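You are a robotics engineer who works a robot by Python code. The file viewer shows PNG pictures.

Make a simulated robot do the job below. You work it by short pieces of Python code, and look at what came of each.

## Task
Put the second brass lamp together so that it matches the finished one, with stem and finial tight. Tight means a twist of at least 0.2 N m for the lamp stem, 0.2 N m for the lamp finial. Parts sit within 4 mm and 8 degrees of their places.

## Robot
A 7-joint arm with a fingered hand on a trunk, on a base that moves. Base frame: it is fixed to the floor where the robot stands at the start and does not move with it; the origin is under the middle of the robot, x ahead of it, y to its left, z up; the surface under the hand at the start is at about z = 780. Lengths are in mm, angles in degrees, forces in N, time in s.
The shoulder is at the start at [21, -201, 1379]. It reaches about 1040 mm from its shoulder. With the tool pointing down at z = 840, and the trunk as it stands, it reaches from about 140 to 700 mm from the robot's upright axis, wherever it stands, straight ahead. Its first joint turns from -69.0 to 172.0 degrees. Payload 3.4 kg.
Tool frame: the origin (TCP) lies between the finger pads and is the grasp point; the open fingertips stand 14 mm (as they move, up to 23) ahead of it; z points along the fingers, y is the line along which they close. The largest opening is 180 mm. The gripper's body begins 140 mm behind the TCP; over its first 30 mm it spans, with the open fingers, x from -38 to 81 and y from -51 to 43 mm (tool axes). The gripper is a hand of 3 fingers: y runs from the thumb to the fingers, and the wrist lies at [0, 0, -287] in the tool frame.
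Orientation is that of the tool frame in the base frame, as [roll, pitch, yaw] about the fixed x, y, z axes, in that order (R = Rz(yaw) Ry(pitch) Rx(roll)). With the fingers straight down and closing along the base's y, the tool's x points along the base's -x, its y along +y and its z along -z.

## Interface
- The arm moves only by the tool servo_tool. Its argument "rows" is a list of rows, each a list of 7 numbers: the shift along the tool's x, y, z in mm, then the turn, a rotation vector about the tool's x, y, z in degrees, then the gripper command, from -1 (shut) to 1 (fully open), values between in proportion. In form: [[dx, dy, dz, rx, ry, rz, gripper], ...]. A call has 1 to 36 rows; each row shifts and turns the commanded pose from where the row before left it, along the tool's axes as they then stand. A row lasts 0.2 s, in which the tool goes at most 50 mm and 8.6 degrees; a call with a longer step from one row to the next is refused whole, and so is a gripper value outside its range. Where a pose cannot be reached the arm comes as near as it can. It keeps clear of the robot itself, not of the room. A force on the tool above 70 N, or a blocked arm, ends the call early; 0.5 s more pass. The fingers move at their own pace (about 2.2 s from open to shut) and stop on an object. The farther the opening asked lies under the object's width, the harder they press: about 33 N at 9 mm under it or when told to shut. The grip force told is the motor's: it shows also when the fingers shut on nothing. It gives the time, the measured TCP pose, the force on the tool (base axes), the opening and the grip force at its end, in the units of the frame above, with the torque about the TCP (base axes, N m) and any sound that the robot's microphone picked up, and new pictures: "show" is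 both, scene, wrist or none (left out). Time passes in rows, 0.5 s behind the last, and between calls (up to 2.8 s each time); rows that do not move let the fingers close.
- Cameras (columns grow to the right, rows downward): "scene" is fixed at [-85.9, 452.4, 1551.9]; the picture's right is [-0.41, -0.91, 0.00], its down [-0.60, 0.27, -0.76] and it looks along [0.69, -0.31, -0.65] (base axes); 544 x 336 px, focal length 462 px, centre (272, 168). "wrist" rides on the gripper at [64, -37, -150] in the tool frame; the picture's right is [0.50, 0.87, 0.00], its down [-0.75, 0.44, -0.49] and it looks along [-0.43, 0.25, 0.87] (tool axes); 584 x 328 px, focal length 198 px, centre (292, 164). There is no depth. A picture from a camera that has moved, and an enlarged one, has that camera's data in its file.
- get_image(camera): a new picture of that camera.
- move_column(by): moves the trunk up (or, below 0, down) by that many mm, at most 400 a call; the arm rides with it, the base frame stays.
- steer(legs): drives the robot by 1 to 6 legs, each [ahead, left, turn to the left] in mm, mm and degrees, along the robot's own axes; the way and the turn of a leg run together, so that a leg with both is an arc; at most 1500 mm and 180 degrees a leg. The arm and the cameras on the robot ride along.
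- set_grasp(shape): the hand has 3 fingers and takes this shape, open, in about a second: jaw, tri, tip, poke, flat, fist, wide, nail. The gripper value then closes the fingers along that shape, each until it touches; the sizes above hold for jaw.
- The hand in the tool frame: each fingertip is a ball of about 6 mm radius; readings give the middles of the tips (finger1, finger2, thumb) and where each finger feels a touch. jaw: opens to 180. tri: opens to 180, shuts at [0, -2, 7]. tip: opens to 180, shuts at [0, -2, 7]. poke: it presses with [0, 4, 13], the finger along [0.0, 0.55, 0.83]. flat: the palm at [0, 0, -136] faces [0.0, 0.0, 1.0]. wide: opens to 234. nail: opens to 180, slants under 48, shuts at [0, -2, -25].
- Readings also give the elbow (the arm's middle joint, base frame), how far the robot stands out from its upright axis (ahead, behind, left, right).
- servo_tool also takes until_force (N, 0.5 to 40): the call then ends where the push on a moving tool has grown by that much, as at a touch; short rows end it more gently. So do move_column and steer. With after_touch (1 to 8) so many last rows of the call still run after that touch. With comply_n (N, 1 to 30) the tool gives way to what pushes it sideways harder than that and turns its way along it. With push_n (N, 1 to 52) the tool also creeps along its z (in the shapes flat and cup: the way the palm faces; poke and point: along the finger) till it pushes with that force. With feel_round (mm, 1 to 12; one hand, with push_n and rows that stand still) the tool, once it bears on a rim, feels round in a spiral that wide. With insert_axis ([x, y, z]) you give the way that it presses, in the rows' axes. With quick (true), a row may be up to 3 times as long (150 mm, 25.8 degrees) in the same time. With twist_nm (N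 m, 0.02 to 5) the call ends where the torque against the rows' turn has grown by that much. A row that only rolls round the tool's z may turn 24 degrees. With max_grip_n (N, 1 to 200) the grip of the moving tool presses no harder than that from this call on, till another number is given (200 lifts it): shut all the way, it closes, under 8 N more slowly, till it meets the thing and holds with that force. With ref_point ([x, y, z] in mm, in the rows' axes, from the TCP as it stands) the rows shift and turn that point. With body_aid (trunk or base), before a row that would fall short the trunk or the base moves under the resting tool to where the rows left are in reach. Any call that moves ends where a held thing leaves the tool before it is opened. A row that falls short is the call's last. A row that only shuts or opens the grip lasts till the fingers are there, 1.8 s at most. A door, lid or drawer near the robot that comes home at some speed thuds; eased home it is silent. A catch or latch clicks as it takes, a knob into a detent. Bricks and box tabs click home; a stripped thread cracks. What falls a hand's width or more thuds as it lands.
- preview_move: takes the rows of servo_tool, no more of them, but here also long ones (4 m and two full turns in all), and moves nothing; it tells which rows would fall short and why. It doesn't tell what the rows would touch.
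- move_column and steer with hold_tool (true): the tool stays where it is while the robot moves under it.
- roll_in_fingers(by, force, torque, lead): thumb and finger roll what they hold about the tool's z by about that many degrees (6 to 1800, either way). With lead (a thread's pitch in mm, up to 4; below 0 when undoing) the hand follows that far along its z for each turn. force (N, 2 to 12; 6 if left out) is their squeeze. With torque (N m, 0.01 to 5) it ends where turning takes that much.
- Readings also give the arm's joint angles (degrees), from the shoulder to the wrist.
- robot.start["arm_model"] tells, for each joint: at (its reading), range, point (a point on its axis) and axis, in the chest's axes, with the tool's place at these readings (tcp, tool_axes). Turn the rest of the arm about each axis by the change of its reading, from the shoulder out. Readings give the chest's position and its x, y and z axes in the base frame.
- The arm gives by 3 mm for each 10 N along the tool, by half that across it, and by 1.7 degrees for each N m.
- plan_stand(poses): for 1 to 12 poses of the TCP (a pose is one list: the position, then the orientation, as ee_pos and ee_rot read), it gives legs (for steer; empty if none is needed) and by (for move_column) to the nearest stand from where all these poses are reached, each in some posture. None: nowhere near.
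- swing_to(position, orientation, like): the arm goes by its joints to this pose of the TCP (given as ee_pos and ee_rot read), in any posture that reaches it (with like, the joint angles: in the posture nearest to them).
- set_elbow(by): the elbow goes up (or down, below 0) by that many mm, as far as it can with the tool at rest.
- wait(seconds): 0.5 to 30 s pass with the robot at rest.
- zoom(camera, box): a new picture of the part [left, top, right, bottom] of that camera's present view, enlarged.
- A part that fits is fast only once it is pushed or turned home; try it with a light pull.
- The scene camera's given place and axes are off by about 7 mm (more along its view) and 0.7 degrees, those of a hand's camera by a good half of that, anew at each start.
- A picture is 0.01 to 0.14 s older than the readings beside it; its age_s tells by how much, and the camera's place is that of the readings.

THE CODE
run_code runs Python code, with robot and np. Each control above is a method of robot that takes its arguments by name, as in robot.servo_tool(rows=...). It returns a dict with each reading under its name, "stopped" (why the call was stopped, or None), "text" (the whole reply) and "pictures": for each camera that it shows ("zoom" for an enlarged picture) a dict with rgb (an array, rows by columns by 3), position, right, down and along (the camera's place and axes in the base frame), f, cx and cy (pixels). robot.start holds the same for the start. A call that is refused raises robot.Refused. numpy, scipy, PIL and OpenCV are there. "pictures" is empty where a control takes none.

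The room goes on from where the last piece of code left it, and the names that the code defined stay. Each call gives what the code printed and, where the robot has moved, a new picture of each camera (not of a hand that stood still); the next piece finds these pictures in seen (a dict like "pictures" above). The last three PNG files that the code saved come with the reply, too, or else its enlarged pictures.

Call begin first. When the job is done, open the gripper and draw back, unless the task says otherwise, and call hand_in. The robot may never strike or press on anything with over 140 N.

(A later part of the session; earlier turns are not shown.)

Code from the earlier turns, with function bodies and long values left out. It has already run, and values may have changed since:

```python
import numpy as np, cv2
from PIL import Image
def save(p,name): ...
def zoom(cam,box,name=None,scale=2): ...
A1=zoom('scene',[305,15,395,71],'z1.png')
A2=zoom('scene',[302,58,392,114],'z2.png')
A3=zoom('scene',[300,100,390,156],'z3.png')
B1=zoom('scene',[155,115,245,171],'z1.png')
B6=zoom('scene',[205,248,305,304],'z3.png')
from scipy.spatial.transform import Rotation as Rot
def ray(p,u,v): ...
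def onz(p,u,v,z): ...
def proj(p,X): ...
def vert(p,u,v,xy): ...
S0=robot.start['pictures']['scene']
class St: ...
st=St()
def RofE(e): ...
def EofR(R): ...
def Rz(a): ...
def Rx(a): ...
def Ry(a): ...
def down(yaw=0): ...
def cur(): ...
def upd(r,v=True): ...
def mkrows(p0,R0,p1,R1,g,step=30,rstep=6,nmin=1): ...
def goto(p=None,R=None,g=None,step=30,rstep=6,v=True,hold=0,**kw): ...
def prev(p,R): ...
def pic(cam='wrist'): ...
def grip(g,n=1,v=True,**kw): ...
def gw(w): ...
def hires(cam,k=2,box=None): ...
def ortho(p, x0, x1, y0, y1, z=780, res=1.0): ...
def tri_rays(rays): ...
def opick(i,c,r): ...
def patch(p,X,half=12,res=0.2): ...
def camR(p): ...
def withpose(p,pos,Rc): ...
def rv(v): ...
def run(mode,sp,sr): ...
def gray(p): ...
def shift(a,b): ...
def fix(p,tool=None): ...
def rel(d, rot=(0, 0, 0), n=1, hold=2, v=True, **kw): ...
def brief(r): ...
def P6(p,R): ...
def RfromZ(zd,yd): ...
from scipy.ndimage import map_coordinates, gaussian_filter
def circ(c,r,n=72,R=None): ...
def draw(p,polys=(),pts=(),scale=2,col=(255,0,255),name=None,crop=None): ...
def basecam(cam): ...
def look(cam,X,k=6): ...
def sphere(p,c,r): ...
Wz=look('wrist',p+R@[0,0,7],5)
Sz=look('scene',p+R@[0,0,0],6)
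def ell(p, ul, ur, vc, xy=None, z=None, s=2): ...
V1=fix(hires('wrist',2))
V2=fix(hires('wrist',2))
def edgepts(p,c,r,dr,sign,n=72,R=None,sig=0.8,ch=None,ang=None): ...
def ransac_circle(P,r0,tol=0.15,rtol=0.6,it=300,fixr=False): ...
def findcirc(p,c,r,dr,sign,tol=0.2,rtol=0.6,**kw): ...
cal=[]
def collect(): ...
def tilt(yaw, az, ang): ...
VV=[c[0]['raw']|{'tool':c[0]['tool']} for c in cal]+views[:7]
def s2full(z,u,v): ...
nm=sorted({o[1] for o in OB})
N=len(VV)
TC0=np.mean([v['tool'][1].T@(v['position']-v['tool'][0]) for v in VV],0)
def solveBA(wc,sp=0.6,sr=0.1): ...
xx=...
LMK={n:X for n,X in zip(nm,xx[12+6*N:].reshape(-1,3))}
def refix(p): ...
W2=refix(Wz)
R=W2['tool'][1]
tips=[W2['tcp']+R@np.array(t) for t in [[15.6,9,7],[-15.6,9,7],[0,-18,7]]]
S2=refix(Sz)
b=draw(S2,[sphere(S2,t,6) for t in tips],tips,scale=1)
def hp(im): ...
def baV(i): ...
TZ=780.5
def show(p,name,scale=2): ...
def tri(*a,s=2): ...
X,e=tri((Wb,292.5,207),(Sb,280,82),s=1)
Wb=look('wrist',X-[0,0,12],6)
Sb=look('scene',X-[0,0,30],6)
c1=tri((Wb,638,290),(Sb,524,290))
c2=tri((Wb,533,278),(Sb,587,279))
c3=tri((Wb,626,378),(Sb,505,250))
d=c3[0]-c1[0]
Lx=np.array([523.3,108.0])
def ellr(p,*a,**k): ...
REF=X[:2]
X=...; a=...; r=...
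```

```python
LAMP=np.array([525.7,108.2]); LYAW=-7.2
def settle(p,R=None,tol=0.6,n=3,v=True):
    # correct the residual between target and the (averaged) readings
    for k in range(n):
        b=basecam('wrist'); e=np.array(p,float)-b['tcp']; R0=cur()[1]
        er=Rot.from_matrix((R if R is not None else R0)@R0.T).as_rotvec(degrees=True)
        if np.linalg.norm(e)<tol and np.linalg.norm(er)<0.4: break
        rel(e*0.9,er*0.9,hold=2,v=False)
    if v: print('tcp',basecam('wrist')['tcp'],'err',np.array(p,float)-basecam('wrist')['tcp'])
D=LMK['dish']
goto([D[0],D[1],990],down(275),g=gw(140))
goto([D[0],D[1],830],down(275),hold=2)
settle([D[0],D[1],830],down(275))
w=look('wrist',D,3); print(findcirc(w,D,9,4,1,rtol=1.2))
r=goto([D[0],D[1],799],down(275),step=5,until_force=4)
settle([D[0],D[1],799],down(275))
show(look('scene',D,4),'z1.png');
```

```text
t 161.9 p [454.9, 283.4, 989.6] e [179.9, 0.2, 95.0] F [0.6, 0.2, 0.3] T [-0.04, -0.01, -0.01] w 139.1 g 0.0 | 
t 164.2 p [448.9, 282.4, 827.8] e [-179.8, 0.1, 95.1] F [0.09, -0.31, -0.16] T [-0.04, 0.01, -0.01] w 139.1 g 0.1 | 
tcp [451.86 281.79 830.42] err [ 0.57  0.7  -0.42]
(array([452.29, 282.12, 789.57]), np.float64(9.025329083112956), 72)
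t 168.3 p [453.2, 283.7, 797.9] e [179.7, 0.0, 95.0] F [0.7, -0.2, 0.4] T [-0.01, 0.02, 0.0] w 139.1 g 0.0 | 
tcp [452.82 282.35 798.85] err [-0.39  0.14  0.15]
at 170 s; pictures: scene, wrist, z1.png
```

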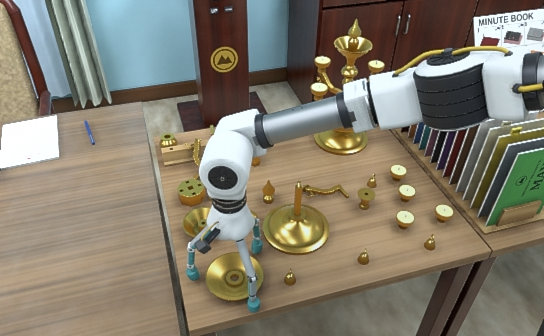

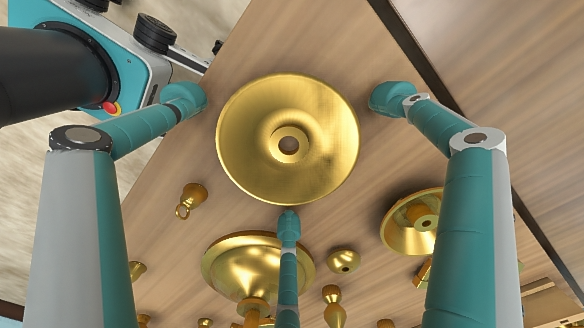

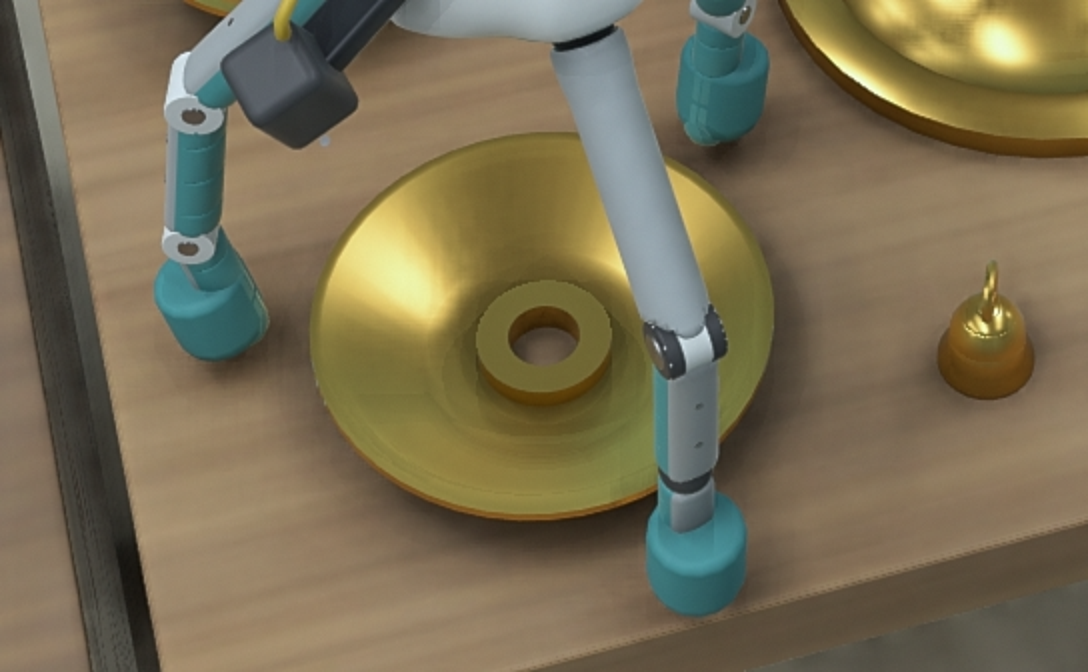

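```python
grip(gw(122),2)
r=grip(-1,4,max_grip_n=8); print(r['fingertips'])
r=rel([0,0,25],n=5,hold=4); print(r['fingertips'])
show(look('scene',D+[0,0,25],4),'z1.png'); show(look('wrist',D+[0,0,25],2),'z2.png');
```

```text
t 172.0 p [453.3, 282.0, 799.0] e [-179.6, 0.1, 95.1] F [-0.08, -0.06, -0.14] T [0.0, 0.0, -0.02] w 120.0 g 0.1 | 
t 173.4 p [453.0, 283.3, 798.8] e [-179.6, 0.1, 95.1] F [-0.35, 0.13, -0.05] T [-0.03, -0.02, 0.02] w 107.0 g 8.1 | touch: [[50.4, 30.2, 3.0], [-50.5, 27.9, 3.1], [1.2, -56.5, 3.2]]
[[52.1, 30.9, 7.1], [-51.6, 30.1, 6.5], [-0.4, -60.4, 7.5]]
t 175.3 p [453.0, 282.5, 824.5] e [-179.6, 0.1, 95.1] F [0.04, -0.01, -3.57] T [-0.02, 0.03, -0.01] w 107.3 g 8.9 | touch: [[49.7, 29.3, 3.4], [-50.1, 28.1, 3.2], [1.8, -57.0, 3.9]]
[[52.3, 30.0, 7.0], [-50.6, 30.1, 8.4], [-0.4, -60.4, 7.5]]
at 175 s; pictures: scene, wrist, z1.png, z2.png
```

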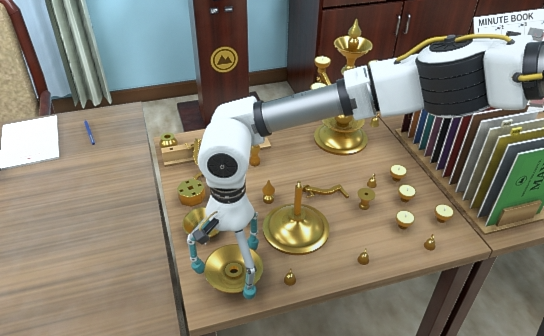

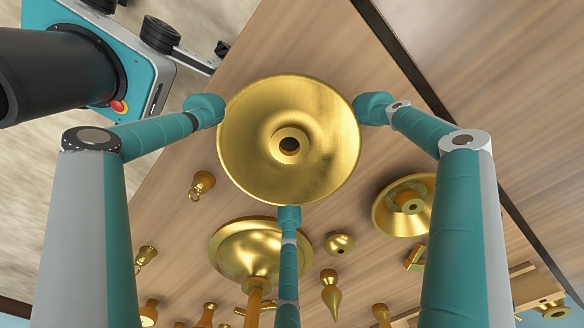

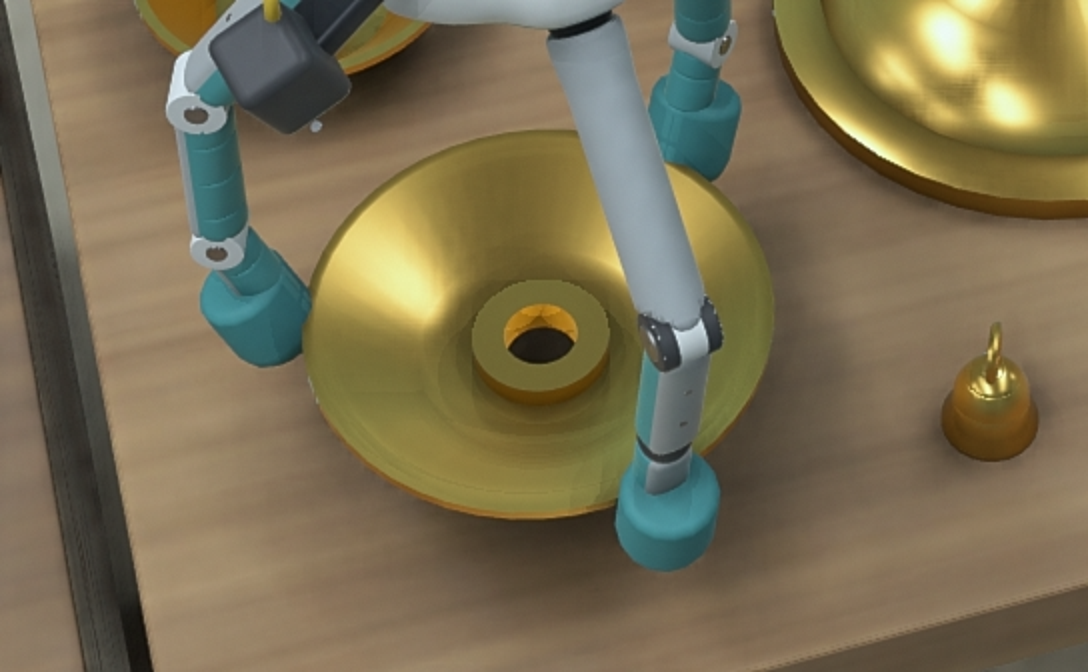

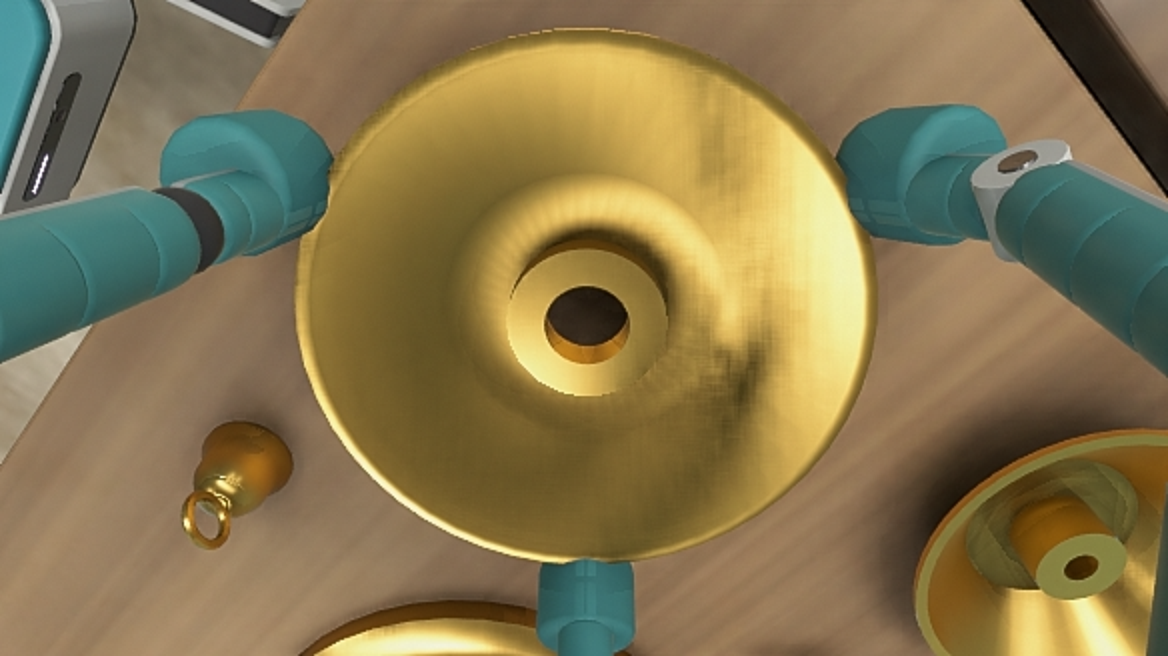

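```python
def intool(w,X): return w['tool'][1].T@(np.array(X)-w['tcp'])
def fromtool(w,x): return w['tcp']+w['tool'][1]@np.array(x,float)
def holepos(zt,r,sign=1,k=5,c0=(0,0),dr=None,**kw):
    b=basecam('wrist'); c=fromtool(b,[c0[0],c0[1],zt]); w=look('wrist',c,k); res=findcirc(w,c,r,dr or r*0.5,sign,rtol=0.15*r,**kw)
    return w,res,(intool(w,res[0]) if res else None)
grip(-1,3,max_grip_n=14)
w,res,h=holepos(9.4,9); print(res,h)
goto([452,282,965],down(275),step=20)
goto([LAMP[0],LAMP[1],965],down(275),step=20,hold=2)
w,res,h=holepos(9.4,9); print(res,h)
settle([LAMP[0],LAMP[1],965],down(275))
S=look('scene',[*LAMP,925],4); draw(S,[circ([*LAMP,830.5],18.5),circ([*LAMP,TZ+7],74)],[[*LAMP,926.3]],name='z1.png');
```

```text
t 176.0 p [453.1, 282.5, 824.5] e [-179.6, 0.1, 95.1] F [0.08, -0.17, -3.24] T [0.02, -0.01, 0.04] w 105.6 g 14.0 | touch: [[49.8, 30.2, 2.9], [-48.5, 27.5, 3.2], [1.0, -57.3, 2.4]]
(array([453.08, 283.52, 815.1 ]), np.float64(9.065201993260976), 71) [0.59 0.63 9.39]
t 178.1 p [451.5, 281.7, 965.0] e [179.8, 0.0, 94.9] F [-0.3, -0.3, -3.4] T [0.0, 0.01, 0.01] w 105.1 g 14.3 | touch: [[50.4, 30.0, 1.8], [-49.4, 27.7, 3.1], [1.4, -57.5, 2.6]]
t 181.1 p [525.2, 106.8, 964.8] e [179.9, 0.0, 94.9] F [0.18, -0.38, -3.53] T [-0.01, -0.02, 0.03] w 105.0 g 13.2 | touch: [[50.1, 30.0, 2.1], [-49.1, 28.0, 2.9], [0.6, -57.4, 3.0]]
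(array([525.82, 107.03, 955.31]), np.float64(9.117014191276272), 65) [-0.13  1.14  9.4 ]
tcp [526.38 108.2  965.23] err [-0.68 -0.   -0.23]
at 183 s; pictures: scene, wrist, z1.png
```

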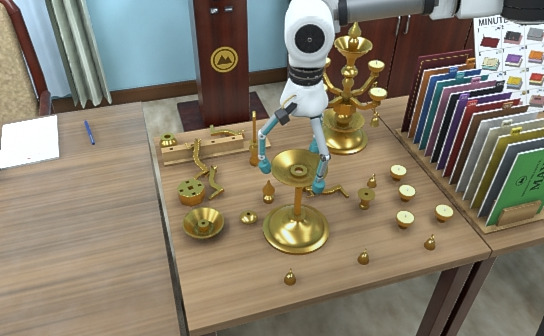

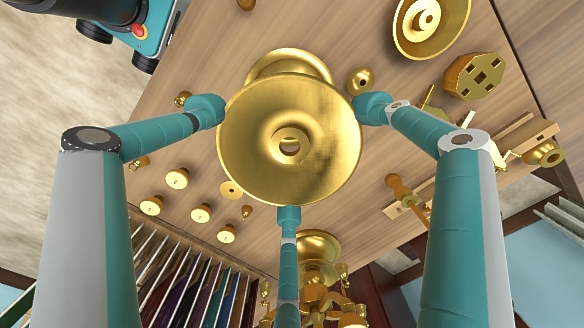

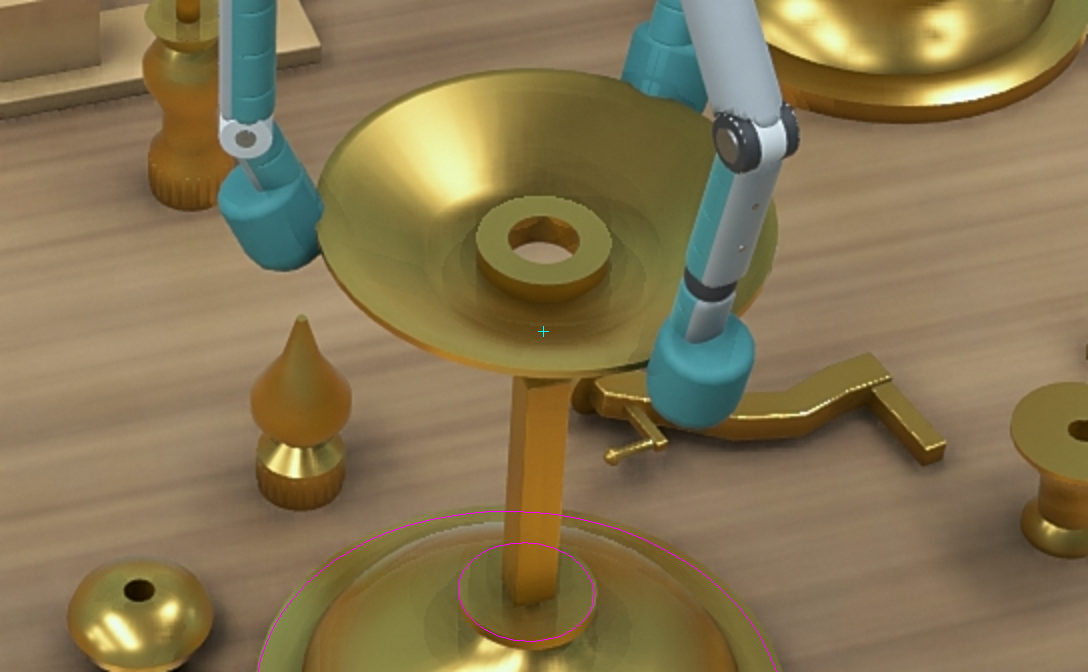

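```python
r=goto([LAMP[0]-0.5,LAMP[1],935],down(275),step=4,until_force=3)
w,res,h=holepos(9.4,9,k=6); print(res,h)
draw(w,[circ(res[0],9)] if res else [],[[*LAMP,926.3]],name='z1.png')
S=look('scene',[*LAMP,925],6); draw(S,[],[[*LAMP,926.3]],name='z2.png');
```

```text
t 185.4 p [525.2, 107.4, 935.2] e [-179.9, 0.0, 94.8] F [-0.3, 0.0, -3.9] T [-0.03, -0.01, -0.02] w 104.5 g 13.9 | touch: [[49.7, 30.2, 2.0], [-50.1, 27.9, 1.8], [0.8, -57.2, 3.3]]
(array([525.76, 108.49, 925.69]), np.float64(9.098488103052944), 72) [0.76 0.95 9.4 ]
at 185 s; pictures: scene, wrist, z1.png, z2.png
```

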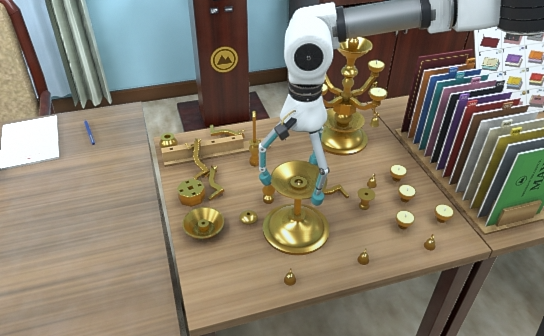

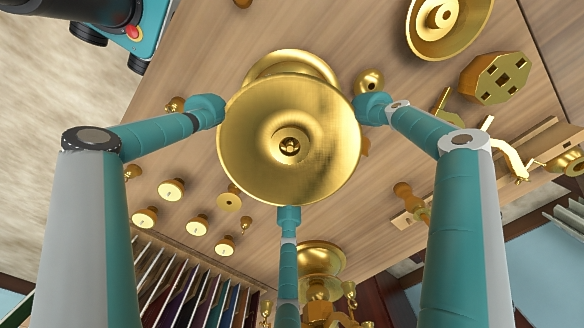

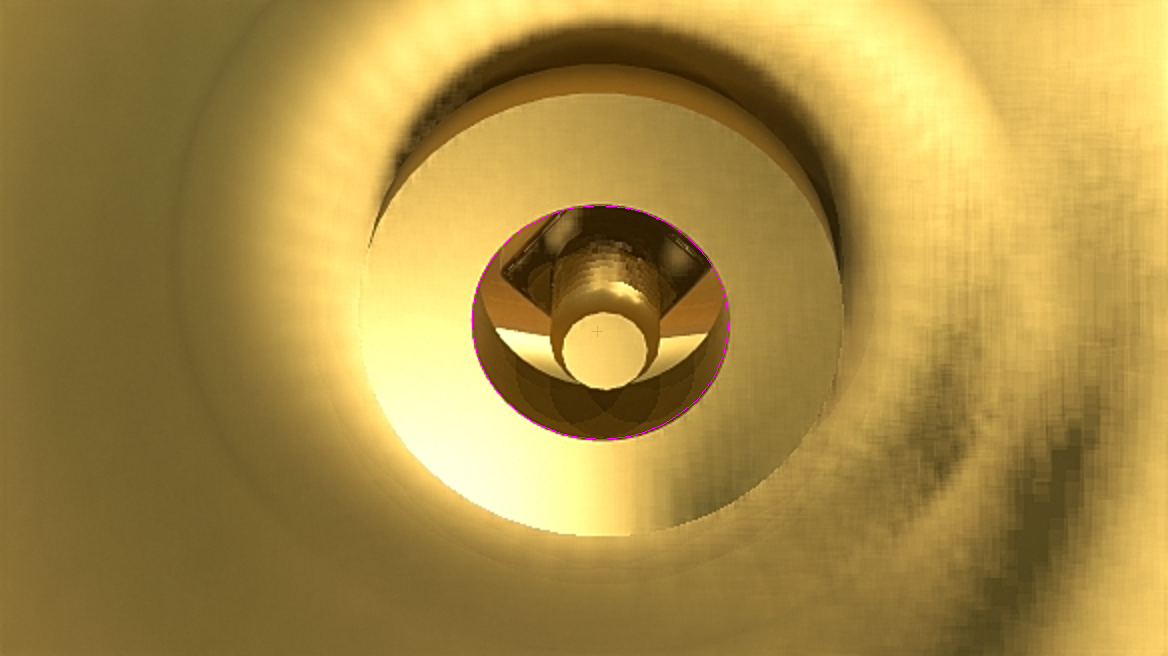

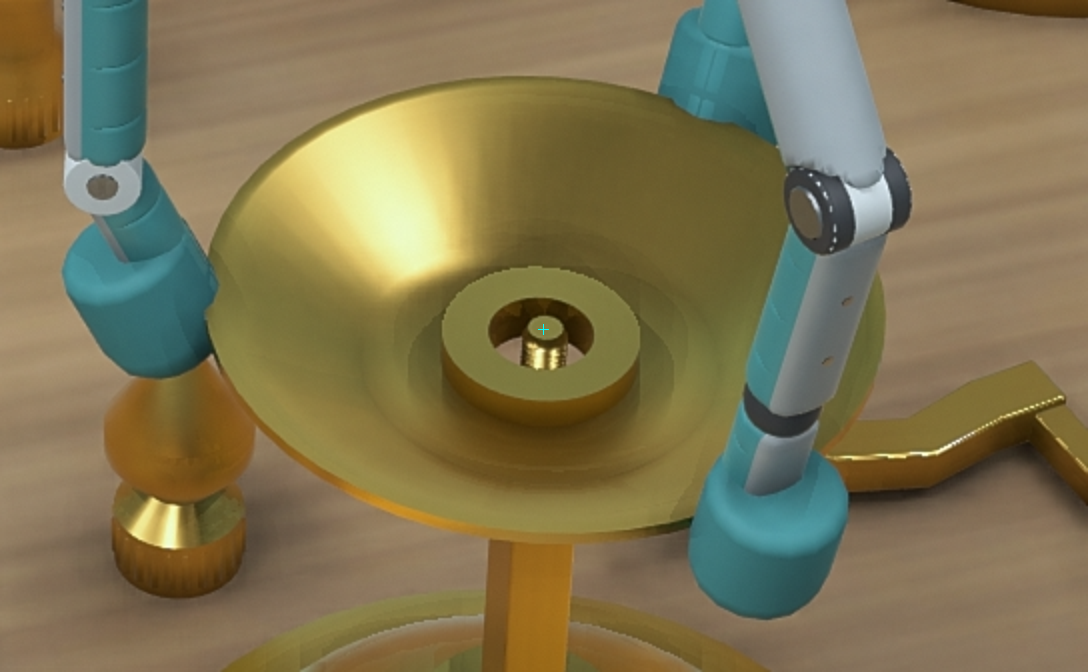

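```python
a=tri((w,604,350),(S,545,328)); b=tri((w,601,322),(S,541,331)); print(a,b)
d=a[0]-b[0]; rel([d[0],d[1],0])
r=rel([0,0,-100],n=30,hold=0,until_force=4)
```

```text
(array([527.15, 107.07, 925.17]), array([0.18, 0.18])) (array([525.36, 109.05, 926.58]), array([0.03, 0.03]))
t 186.2 p [528.0, 106.4, 934.5] e [180.0, 0.0, 94.8] F [0.22, 0.11, -3.36] T [0.01, 0.01, 0.02] w 104.4 g 13.8 | touch: [[50.5, 30.5, 2.1], [-49.6, 28.2, 1.9], [0.9, -56.7, 3.3]]
t 193.1 p [525.3, 106.2, 835.8] e [-179.3, 0.1, 94.8] F [-2.2, 0.8, -4.8] T [-0.05, 0.16, 0.03] w 89.8 g 14.4 | touch: [[49.5, 28.2, -18.0], [-49.6, 25.8, -13.7], [-0.1, -55.0, -3.5]] stopped in row 30: the force on the tool changed by as much as was asked; the commanded pose now lies on the row's line, as far along as the tool got
at 193 s; pictures: scene, wrist
```

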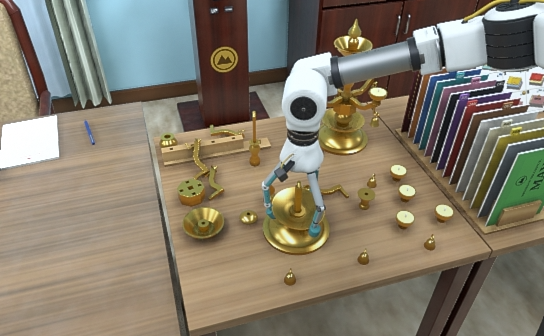

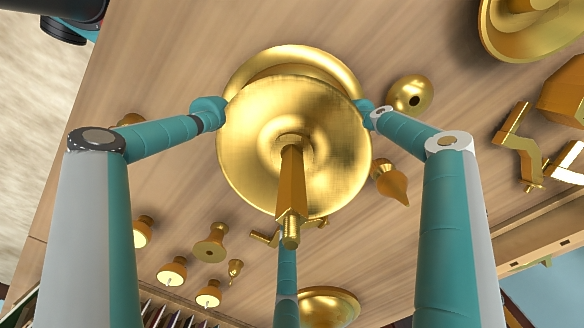

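```python
def openslow(w0,w1,n=10,v=True):
    rows=[[0,0,0,0,0,0,gw(w)] for w in np.linspace(w0,w1,n)]; st.grip=gw(w1)
    return upd(robot.servo_tool(rows=rows),v)
openslow(85,135,12)
r=goto([LAMP[0],LAMP[1],880],down(275),step=10,until_force=5)
r=goto([LAMP[0],LAMP[1],990],down(275))
S=look('scene',[*LAMP,850],4); draw(S,[circ([*LAMP,839.5],16.7),circ([*LAMP,844.3],57.5),circ([*LAMP,TZ+7],74)],[[*LAMP,926.3]],name='z1.png');
w=look('wrist',[*LAMP,840],3); draw(w,[circ([*LAMP,839.5],16.7),circ([*LAMP,844.3],57.5)],[[*LAMP,926.3]],name='z2.png');
```

```text
t 196.8 p [527.2, 105.7, 838.5] e [-179.9, 0.0, 94.8] F [-0.79, -0.02, -0.89] T [0.01, -0.02, -0.02] w 134.4 g 0.1 | 
t 199.1 p [524.5, 108.1, 879.5] e [-179.9, 0.0, 94.8] F [0.6, 0.6, 0.9] T [-0.02, 0.0, -0.03] w 134.5 g 0.0 | 
t 200.3 p [525.6, 108.9, 988.4] e [-180.0, -0.1, 95.3] F [-0.2, 0.0, 0.2] T [0.0, 0.03, 0.01] w 134.5 g 0.0 |
at 200 s; pictures: scene, wrist, z1.png, z2.png
```

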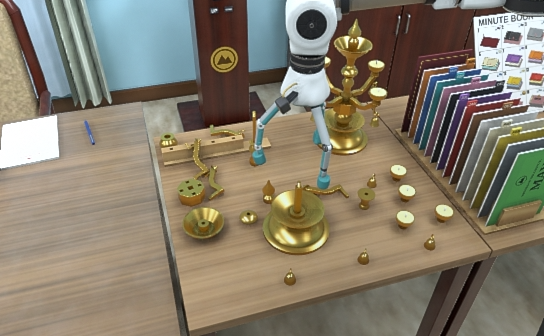

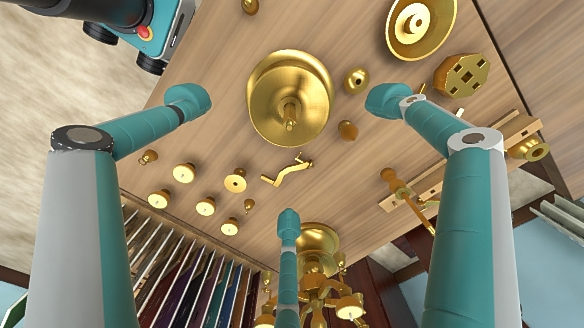

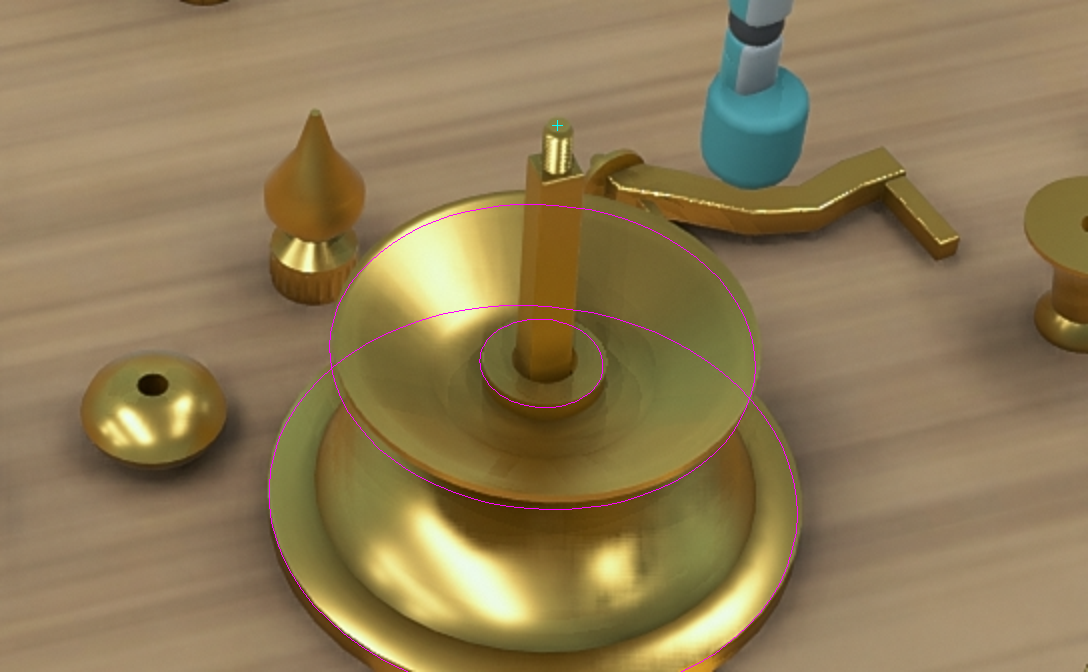

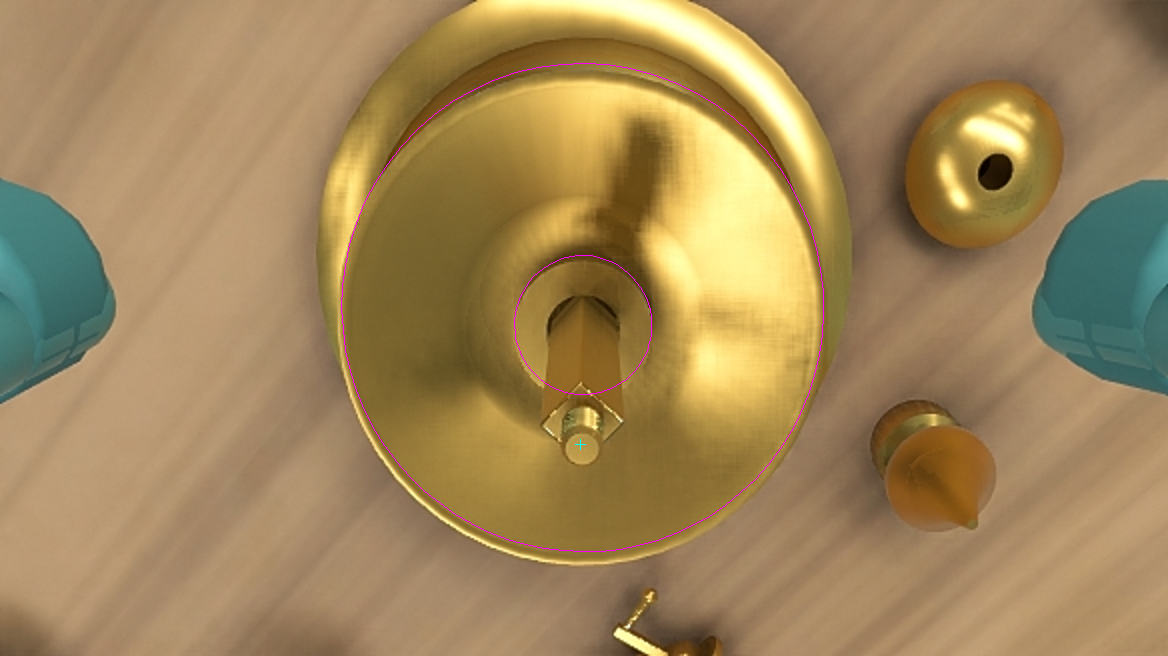

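```python
V1=refix(V1);V2=refix(V2)
for n,(v,u,w_) in dict(chairleg=(V2,463,415),leg2=(V2,465,507),legR=(V2,840,539),deskpanel=(V2,435,84),lleg=(V2,462,63),rleg=(V2,691,98),rleg1=(V1,549,37),lleg1=(V1,533,264),panel1=(V1,548,287),chair1=(V1,1040,25)).items(): print(n,onz(v,u,w_,0))
for n,(v,u,w_) in dict(e1=(V1,495,20),e2=(V1,487,493),e3=(V2,965,131)).items(): print(n,onz(v,u,w_,TZ))
print('column',[onz(V2,u,w_,780) for u,w_ in [(585,430),(692,420)]])
AM=robot.start['arm_model']; AP=np.array(AM['point']);AA=np.array(AM['axis']);AA/=np.linalg.norm(AA,axis=1)[:,None];Q0=np.array(AM['at']);QR=np.array(AM['range'])
TA=np.array(AM['tool_axes']).T
def fk(q):
    Rm=np.eye(3);t=np.zeros(3);pts=[]
    for i in range(7):
        pts.append(Rm@AP[i]+t)
        Ri=Rot.from_rotvec(AA[i]*np.radians(q[i]-Q0[i])).as_matrix(); t=Rm@(AP[i]-Ri@AP[i])+t; Rm=Rm@Ri
    return Rm@np.array(AM['tcp'])+t,Rm@TA,np.array(pts)
r=st.last; Cc=np.array(r['chest axes']).T; p,R,pts=fk(r['joint angles']); print(Cc@p+r['chest position'],r['ee_pos'],EofR(Cc@R),pts@Cc.T+r['chest position'])
print(r['text'])
X=onz(fix(S0),*s2full(B1,152,258),TZ+40); print('ball',X)
```

```text
chairleg [-721.4   503.54    0.  ]
leg2 [-1265.02   571.06     0.  ]
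legR [-1487.97 -1189.9      0.  ]
deskpanel [350.42 421.41   0.  ]
lleg [394.17 349.05   0.  ]
rleg [ 327.53 -211.57    0.  ]
rleg1 [ 327.53 -210.52    0.  ]
lleg1 [399.13 349.2    0.  ]
panel1 [356.82 424.81   0.  ]
chair1 [-812.97 -235.77    0.  ]
e1 [ 312.09 -125.12  780.5 ]
e2 [379.   393.76 780.5 ]
e3 [ 300.25 -256.49  780.5 ]
column [array([-34.8 ,  51.41, 780.  ]), array([-17.15, -78.59, 780.  ])]
[525.18 115.75 989.15] [525.6, 108.9, 988.4] [179.88   0.18  95.25] [[  23.31 -119.3  1378.88]
 [  23.34 -194.3  1379.16]
 [ 136.75 -210.26 1365.2 ]
 [ 405.57 -215.64 1329.15]
 [ 482.38 -127.91 1310.55]
 [ 524.43  116.61 1276.36]
 [ 524.58  116.45 1221.36]]
time_s: 200.3
ee_pos: [525.6, 108.9, 988.4]
ee_rot: [-180.0, -0.1, 95.3]
contact_force: [-0.2, 0.0, 0.2]
ft_torque: [0.0, 0.03, 0.01]
width: 134.5
grasp_force: 0.0
shape: jaw
fingertips: [[62.6, 36.6, 7.7], [-63.9, 36.4, 7.0], [-0.2, -74.1, 6.7]]
joint angles: [83.2, 7.9, -95.1, 72.0, -94.9, 82.0, -120.5]
elbow: [402.4, -222.1, 1331.3]
joints allow a turn about the tool's z of: [290.0, -50.0]
trunk travel left (down, up): [-485.0, 58.0]
robot x, y, heading: [0.8, 2.2, 0.1]
stands out: [635.0, 256.0, 238.0, 297.0]
chest position: [5.0, -1.1, 1377.9]
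chest axes: [[1.0, 0.0, -0.0052], [0.0, 1.0, 0.0019], [0.0052, -0.0019, 1.0]]
ball [929.08 293.11 820.5 ]
at 200 s; pictures: none, as the robot has not moved
```

```python
goto([520,200,1040],down(200),g=gw(80))
def drive(x,y,h,hold=True):
    X,Y,H=st.last['robot x, y, heading']; d=Rz(-H)@[x-X,y-Y,0]; legs=[]
    if np.hypot(d[0],d[1])>3: legs.append([float(d[0]),float(d[1]),0.])
    if abs(h-H)>1: legs.append([0.,0.,float(h-H)])
    r=upd(robot.steer(legs=legs,hold_tool=hold)); print(r['robot x, y, heading'],r['joint angles'],r['elbow'],r['stands out']); return r
drive(30,90,0); drive(30,90,35); drive(190,90,35)
```

```text
t 203.4 p [521.4, 199.1, 1042.0] e [179.6, -0.1, 20.1] F [0.1, 0.3, 0.1] T [0.06, 0.01, 0.0] w 79.5 g 0.0 | 
t 205.8 p [521.1, 199.6, 1041.4] e [179.7, -0.2, 20.1] F [-0.3, 0.1, 0.1] T [0.0, 0.0, -0.03] w 79.5 g 0.1 | 
[31.5, 88.4, 0.1] [86.4, 9.4, -92.0, 80.5, -93.7, 86.9, -38.8] [431.6, -144.5, 1352.1] [600.0, 283.0, 260.0, 301.0]
t 211.1 p [519.2, 200.0, 1041.4] e [179.9, -0.1, 20.2] F [0.3, 0.1, -0.3] T [0.01, 0.01, 0.02] w 79.5 g 0.2 | 
[30.4, 89.3, 35.1] [84.5, 52.4, -90.7, 105.4, -95.0, 86.0, -22.1] [536.8, -150.0, 1360.7] [570.0, 280.0, 261.0, 565.0]
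t 215.1 p [519.4, 199.9, 1042.5] e [179.9, -0.1, 20.1] F [0.0, 0.0, -0.3] T [-0.02, 0.02, 0.01] w 79.5 g 0.0 | 
[185.2, 83.4, 34.7] [83.1, 44.4, -91.5, 125.8, -98.0, 88.0, 6.3] [704.3, -99.3, 1351.1] [445.0, 275.0, 259.0, 520.0]
at 215 s; pictures: scene, wrist
```

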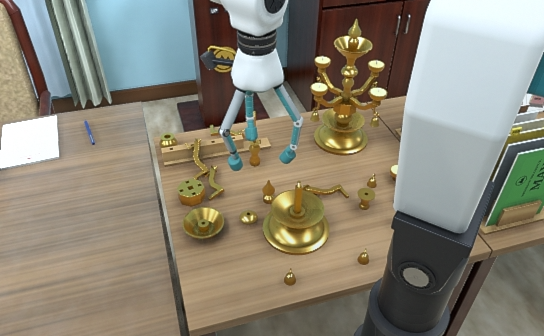

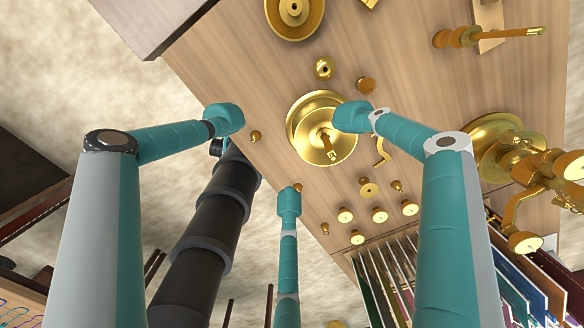

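```python
def checkLM(ns=('bead','bowl','spool')):
    out=[]
    b=basecam('wrist')
    for n in ns:
        c=LMK[n]; uv=proj(b,c)
        if not(10<uv[0]<574 and 8<uv[1]<320): continue
        w=look('wrist',c,5); res=findcirc(w,c,4.5,3.8,1,rtol=0.7)
        if res and res[2]>45: print(n,res[0]-c,res[2]); out.append(res[0]-c)
    return out
checkLM()
goto([640,250,1030],down(200),hold=2); checkLM()
prev([929,293,900],down(200))
print(robot.plan_stand(poses=[P6([929,293,807],down(200))])['text'])
```

```text
bead [ 0.2  -0.22  0.  ] 72
spool [-0.02 -0.22  0.  ] 72
t 216.7 p [641.1, 250.4, 1028.4] e [-179.9, 0.0, 20.1] F [0.37, 0.24, 0.1] T [0.01, -0.01, 0.02] w 79.5 g 0.1 | 
bead [0.17 1.11 0.  ] 72
bowl [0.07 1.04 0.  ] 72
spool [0.39 2.1  0.  ] 72
every row is in reach
fingertips at the last pose, as now bent (base frame): [[975.0, 285.0, 895.0], [900.0, 258.0, 894.0], [914.0, 336.0, 894.0]]
legs: []
by: -400.0
at 217 s; pictures: scene, wrist, 470_zoom.png, 472_zoom.png, 474_zoom.png
```

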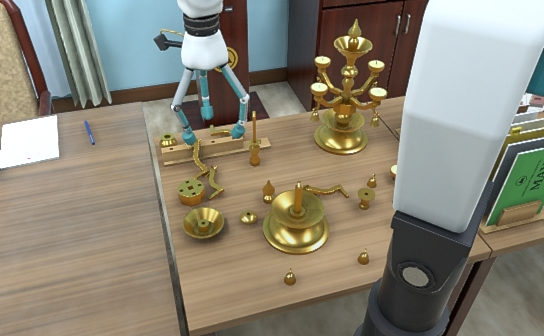

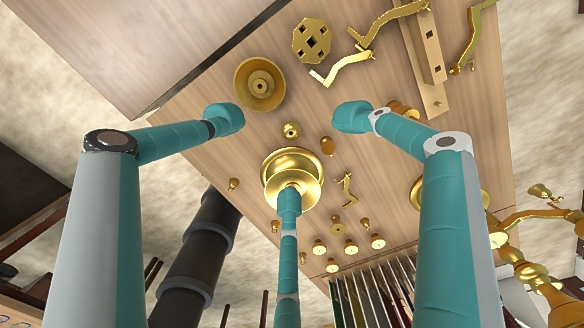

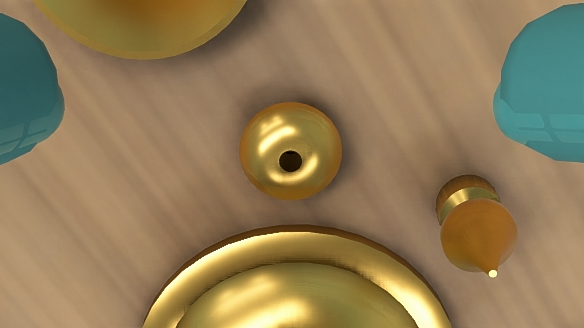

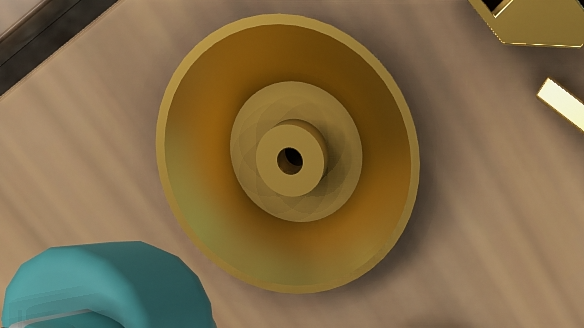

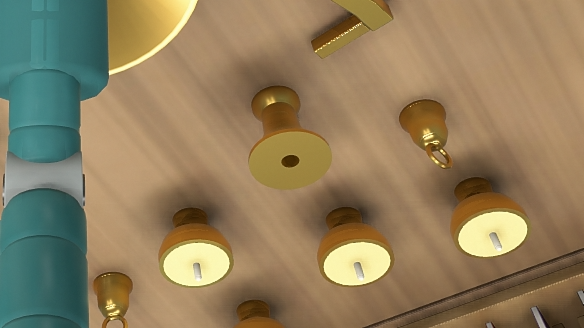

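```python
goto([860,290,960],down(240),g=gw(150),hold=2); print(st.last['elbow'])
F1=fix(hires('wrist',2)); save(F1,'z1.png')
goto([880,250,960],down(140),hold=2); print(st.last['elbow'])
F2=fix(hires('wrist',2)); save(F2,'z2.png')
Image.fromarray(np.hstack([ortho(v,680,990,60,360,z=800,res=0.45) for v in (F1,F2)])).save('z3.png')
```

```text
t 219.4 p [861.7, 290.0, 960.6] e [179.9, -0.1, 60.0] F [0.7, -0.23, 0.03] T [0.0, 0.01, -0.01] w 149.3 g 0.1 | 
[697.3, -25.4, 1318.9]
t 223.6 p [878.1, 250.5, 960.6] e [-179.8, 0.1, -40.2] F [0.37, -0.11, -0.2] T [0.0, 0.0, -0.02] w 149.3 g 0.1 | 
[700.3, -53.1, 1317.3]
at 224 s; pictures: scene, wrist, z1.png, z2.png, z3.png
```

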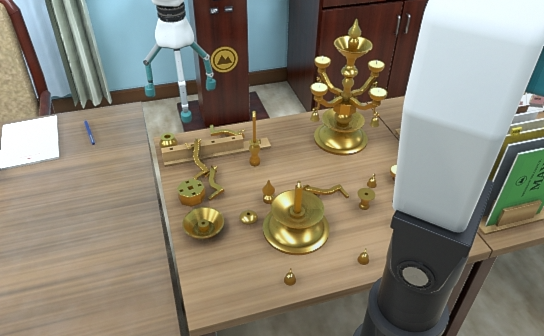

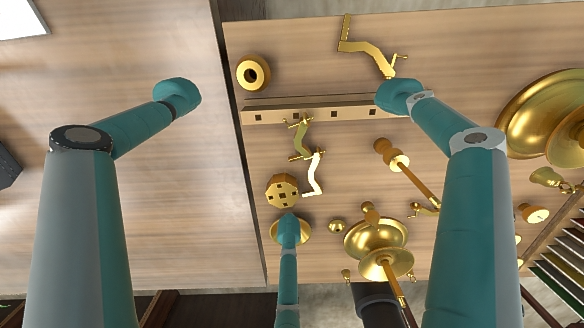

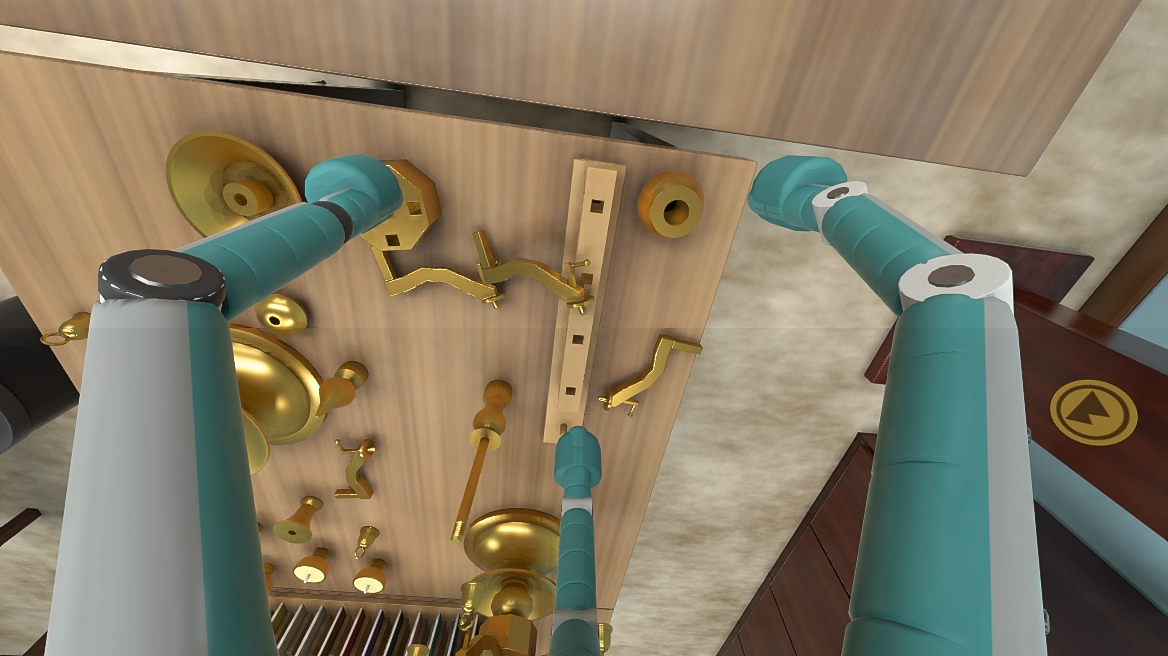

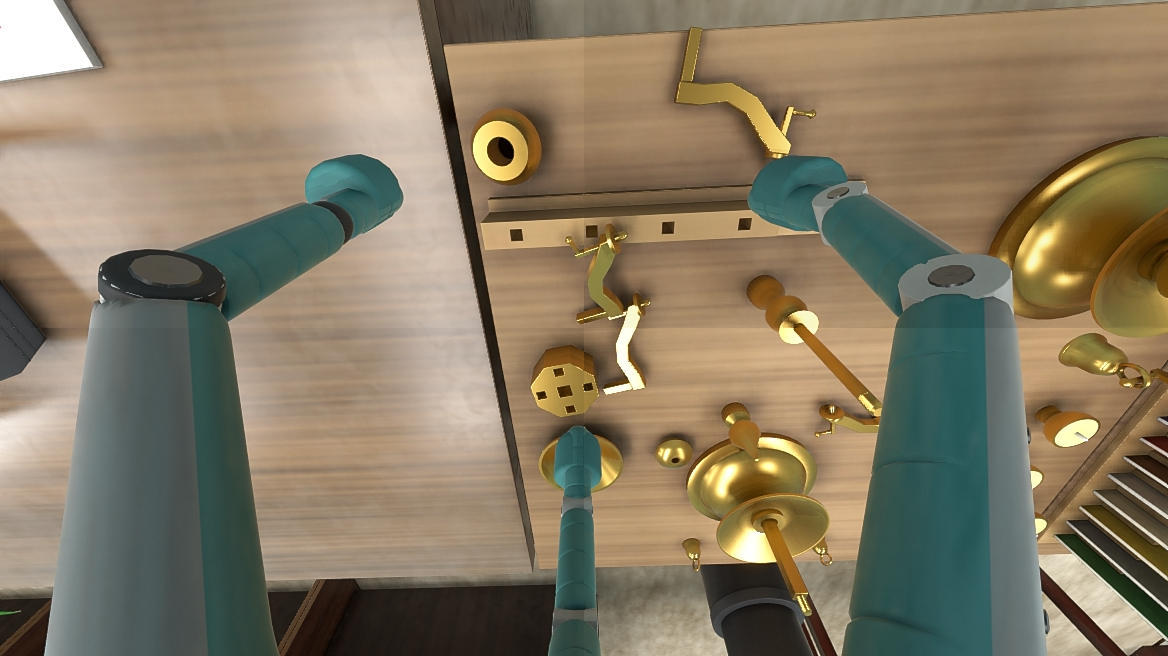

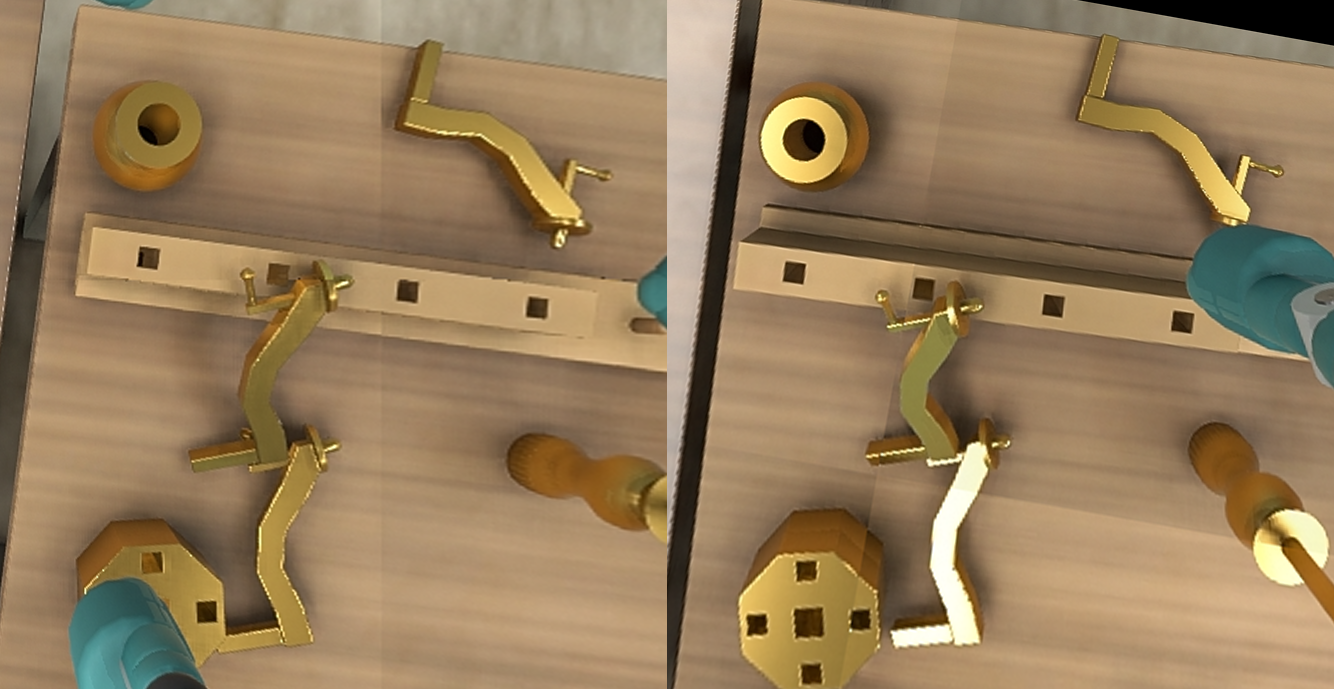

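```python
goto([925,293,930],down(203),g=gw(66),hold=2)
r=upd(robot.move_column(by=-170,hold_tool=True)); print(r['elbow'],r['joint angles'],r['chest position'])
goto([929,293,865],down(203),hold=2); print(st.last['elbow'],st.last['joint angles'])
w=look('wrist',[929,293,820],5); res=findcirc(w,[929,293,820.5],9,5,1,rtol=1.2); print(res)
s=look('scene',[929,293,820],6); res2=findcirc(s,[929,293,820.5],9,5,1,tol=.4,rtol=1.2); print(res2)
print(tri_rays([ray(w,*proj(w,res[0])),ray(s,*proj(s,res2[0]))]))
draw(w,[circ(res[0],9)],name='z1.png');show(s,'z2.png');
```

```text
t 226.7 p [925.3, 291.9, 930.1] e [-180.0, 0.6, 23.3] F [-0.04, 0.24, -0.07] T [-0.04, 0.01, 0.03] w 66.1 g 0.0 | 
t 229.9 p [924.9, 292.4, 932.1] e [180.0, 0.3, 23.2] F [-1.1, -0.1, 0.8] T [-0.01, 0.04, -0.02] w 66.1 g 0.2 | 
[718.5, 1.3, 1211.8] [93.6, 31.4, -86.1, 46.5, -92.8, 93.0, -63.2] [210.8, 97.0, 1206.2]
t 231.2 p [929.2, 292.3, 864.3] e [179.7, 0.0, 23.1] F [-0.12, -0.07, -0.24] T [0.02, -0.01, -0.01] w 66.1 g 0.0 | 
[716.2, 6.0, 1177.5] [88.3, 30.5, -86.8, 44.7, -94.0, 87.3, -64.1]
(array([929.48, 292.83, 820.5 ]), np.float64(9.04717937725132), 58)
(array([929.01, 292.97, 820.5 ]), np.float64(8.951114508686391), 72)
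(array([929.4 , 292.85, 820.22]), [0.09514629047144603, 0.09514629047136532])
at 231 s; pictures: scene, wrist, z1.png, z2.png
```

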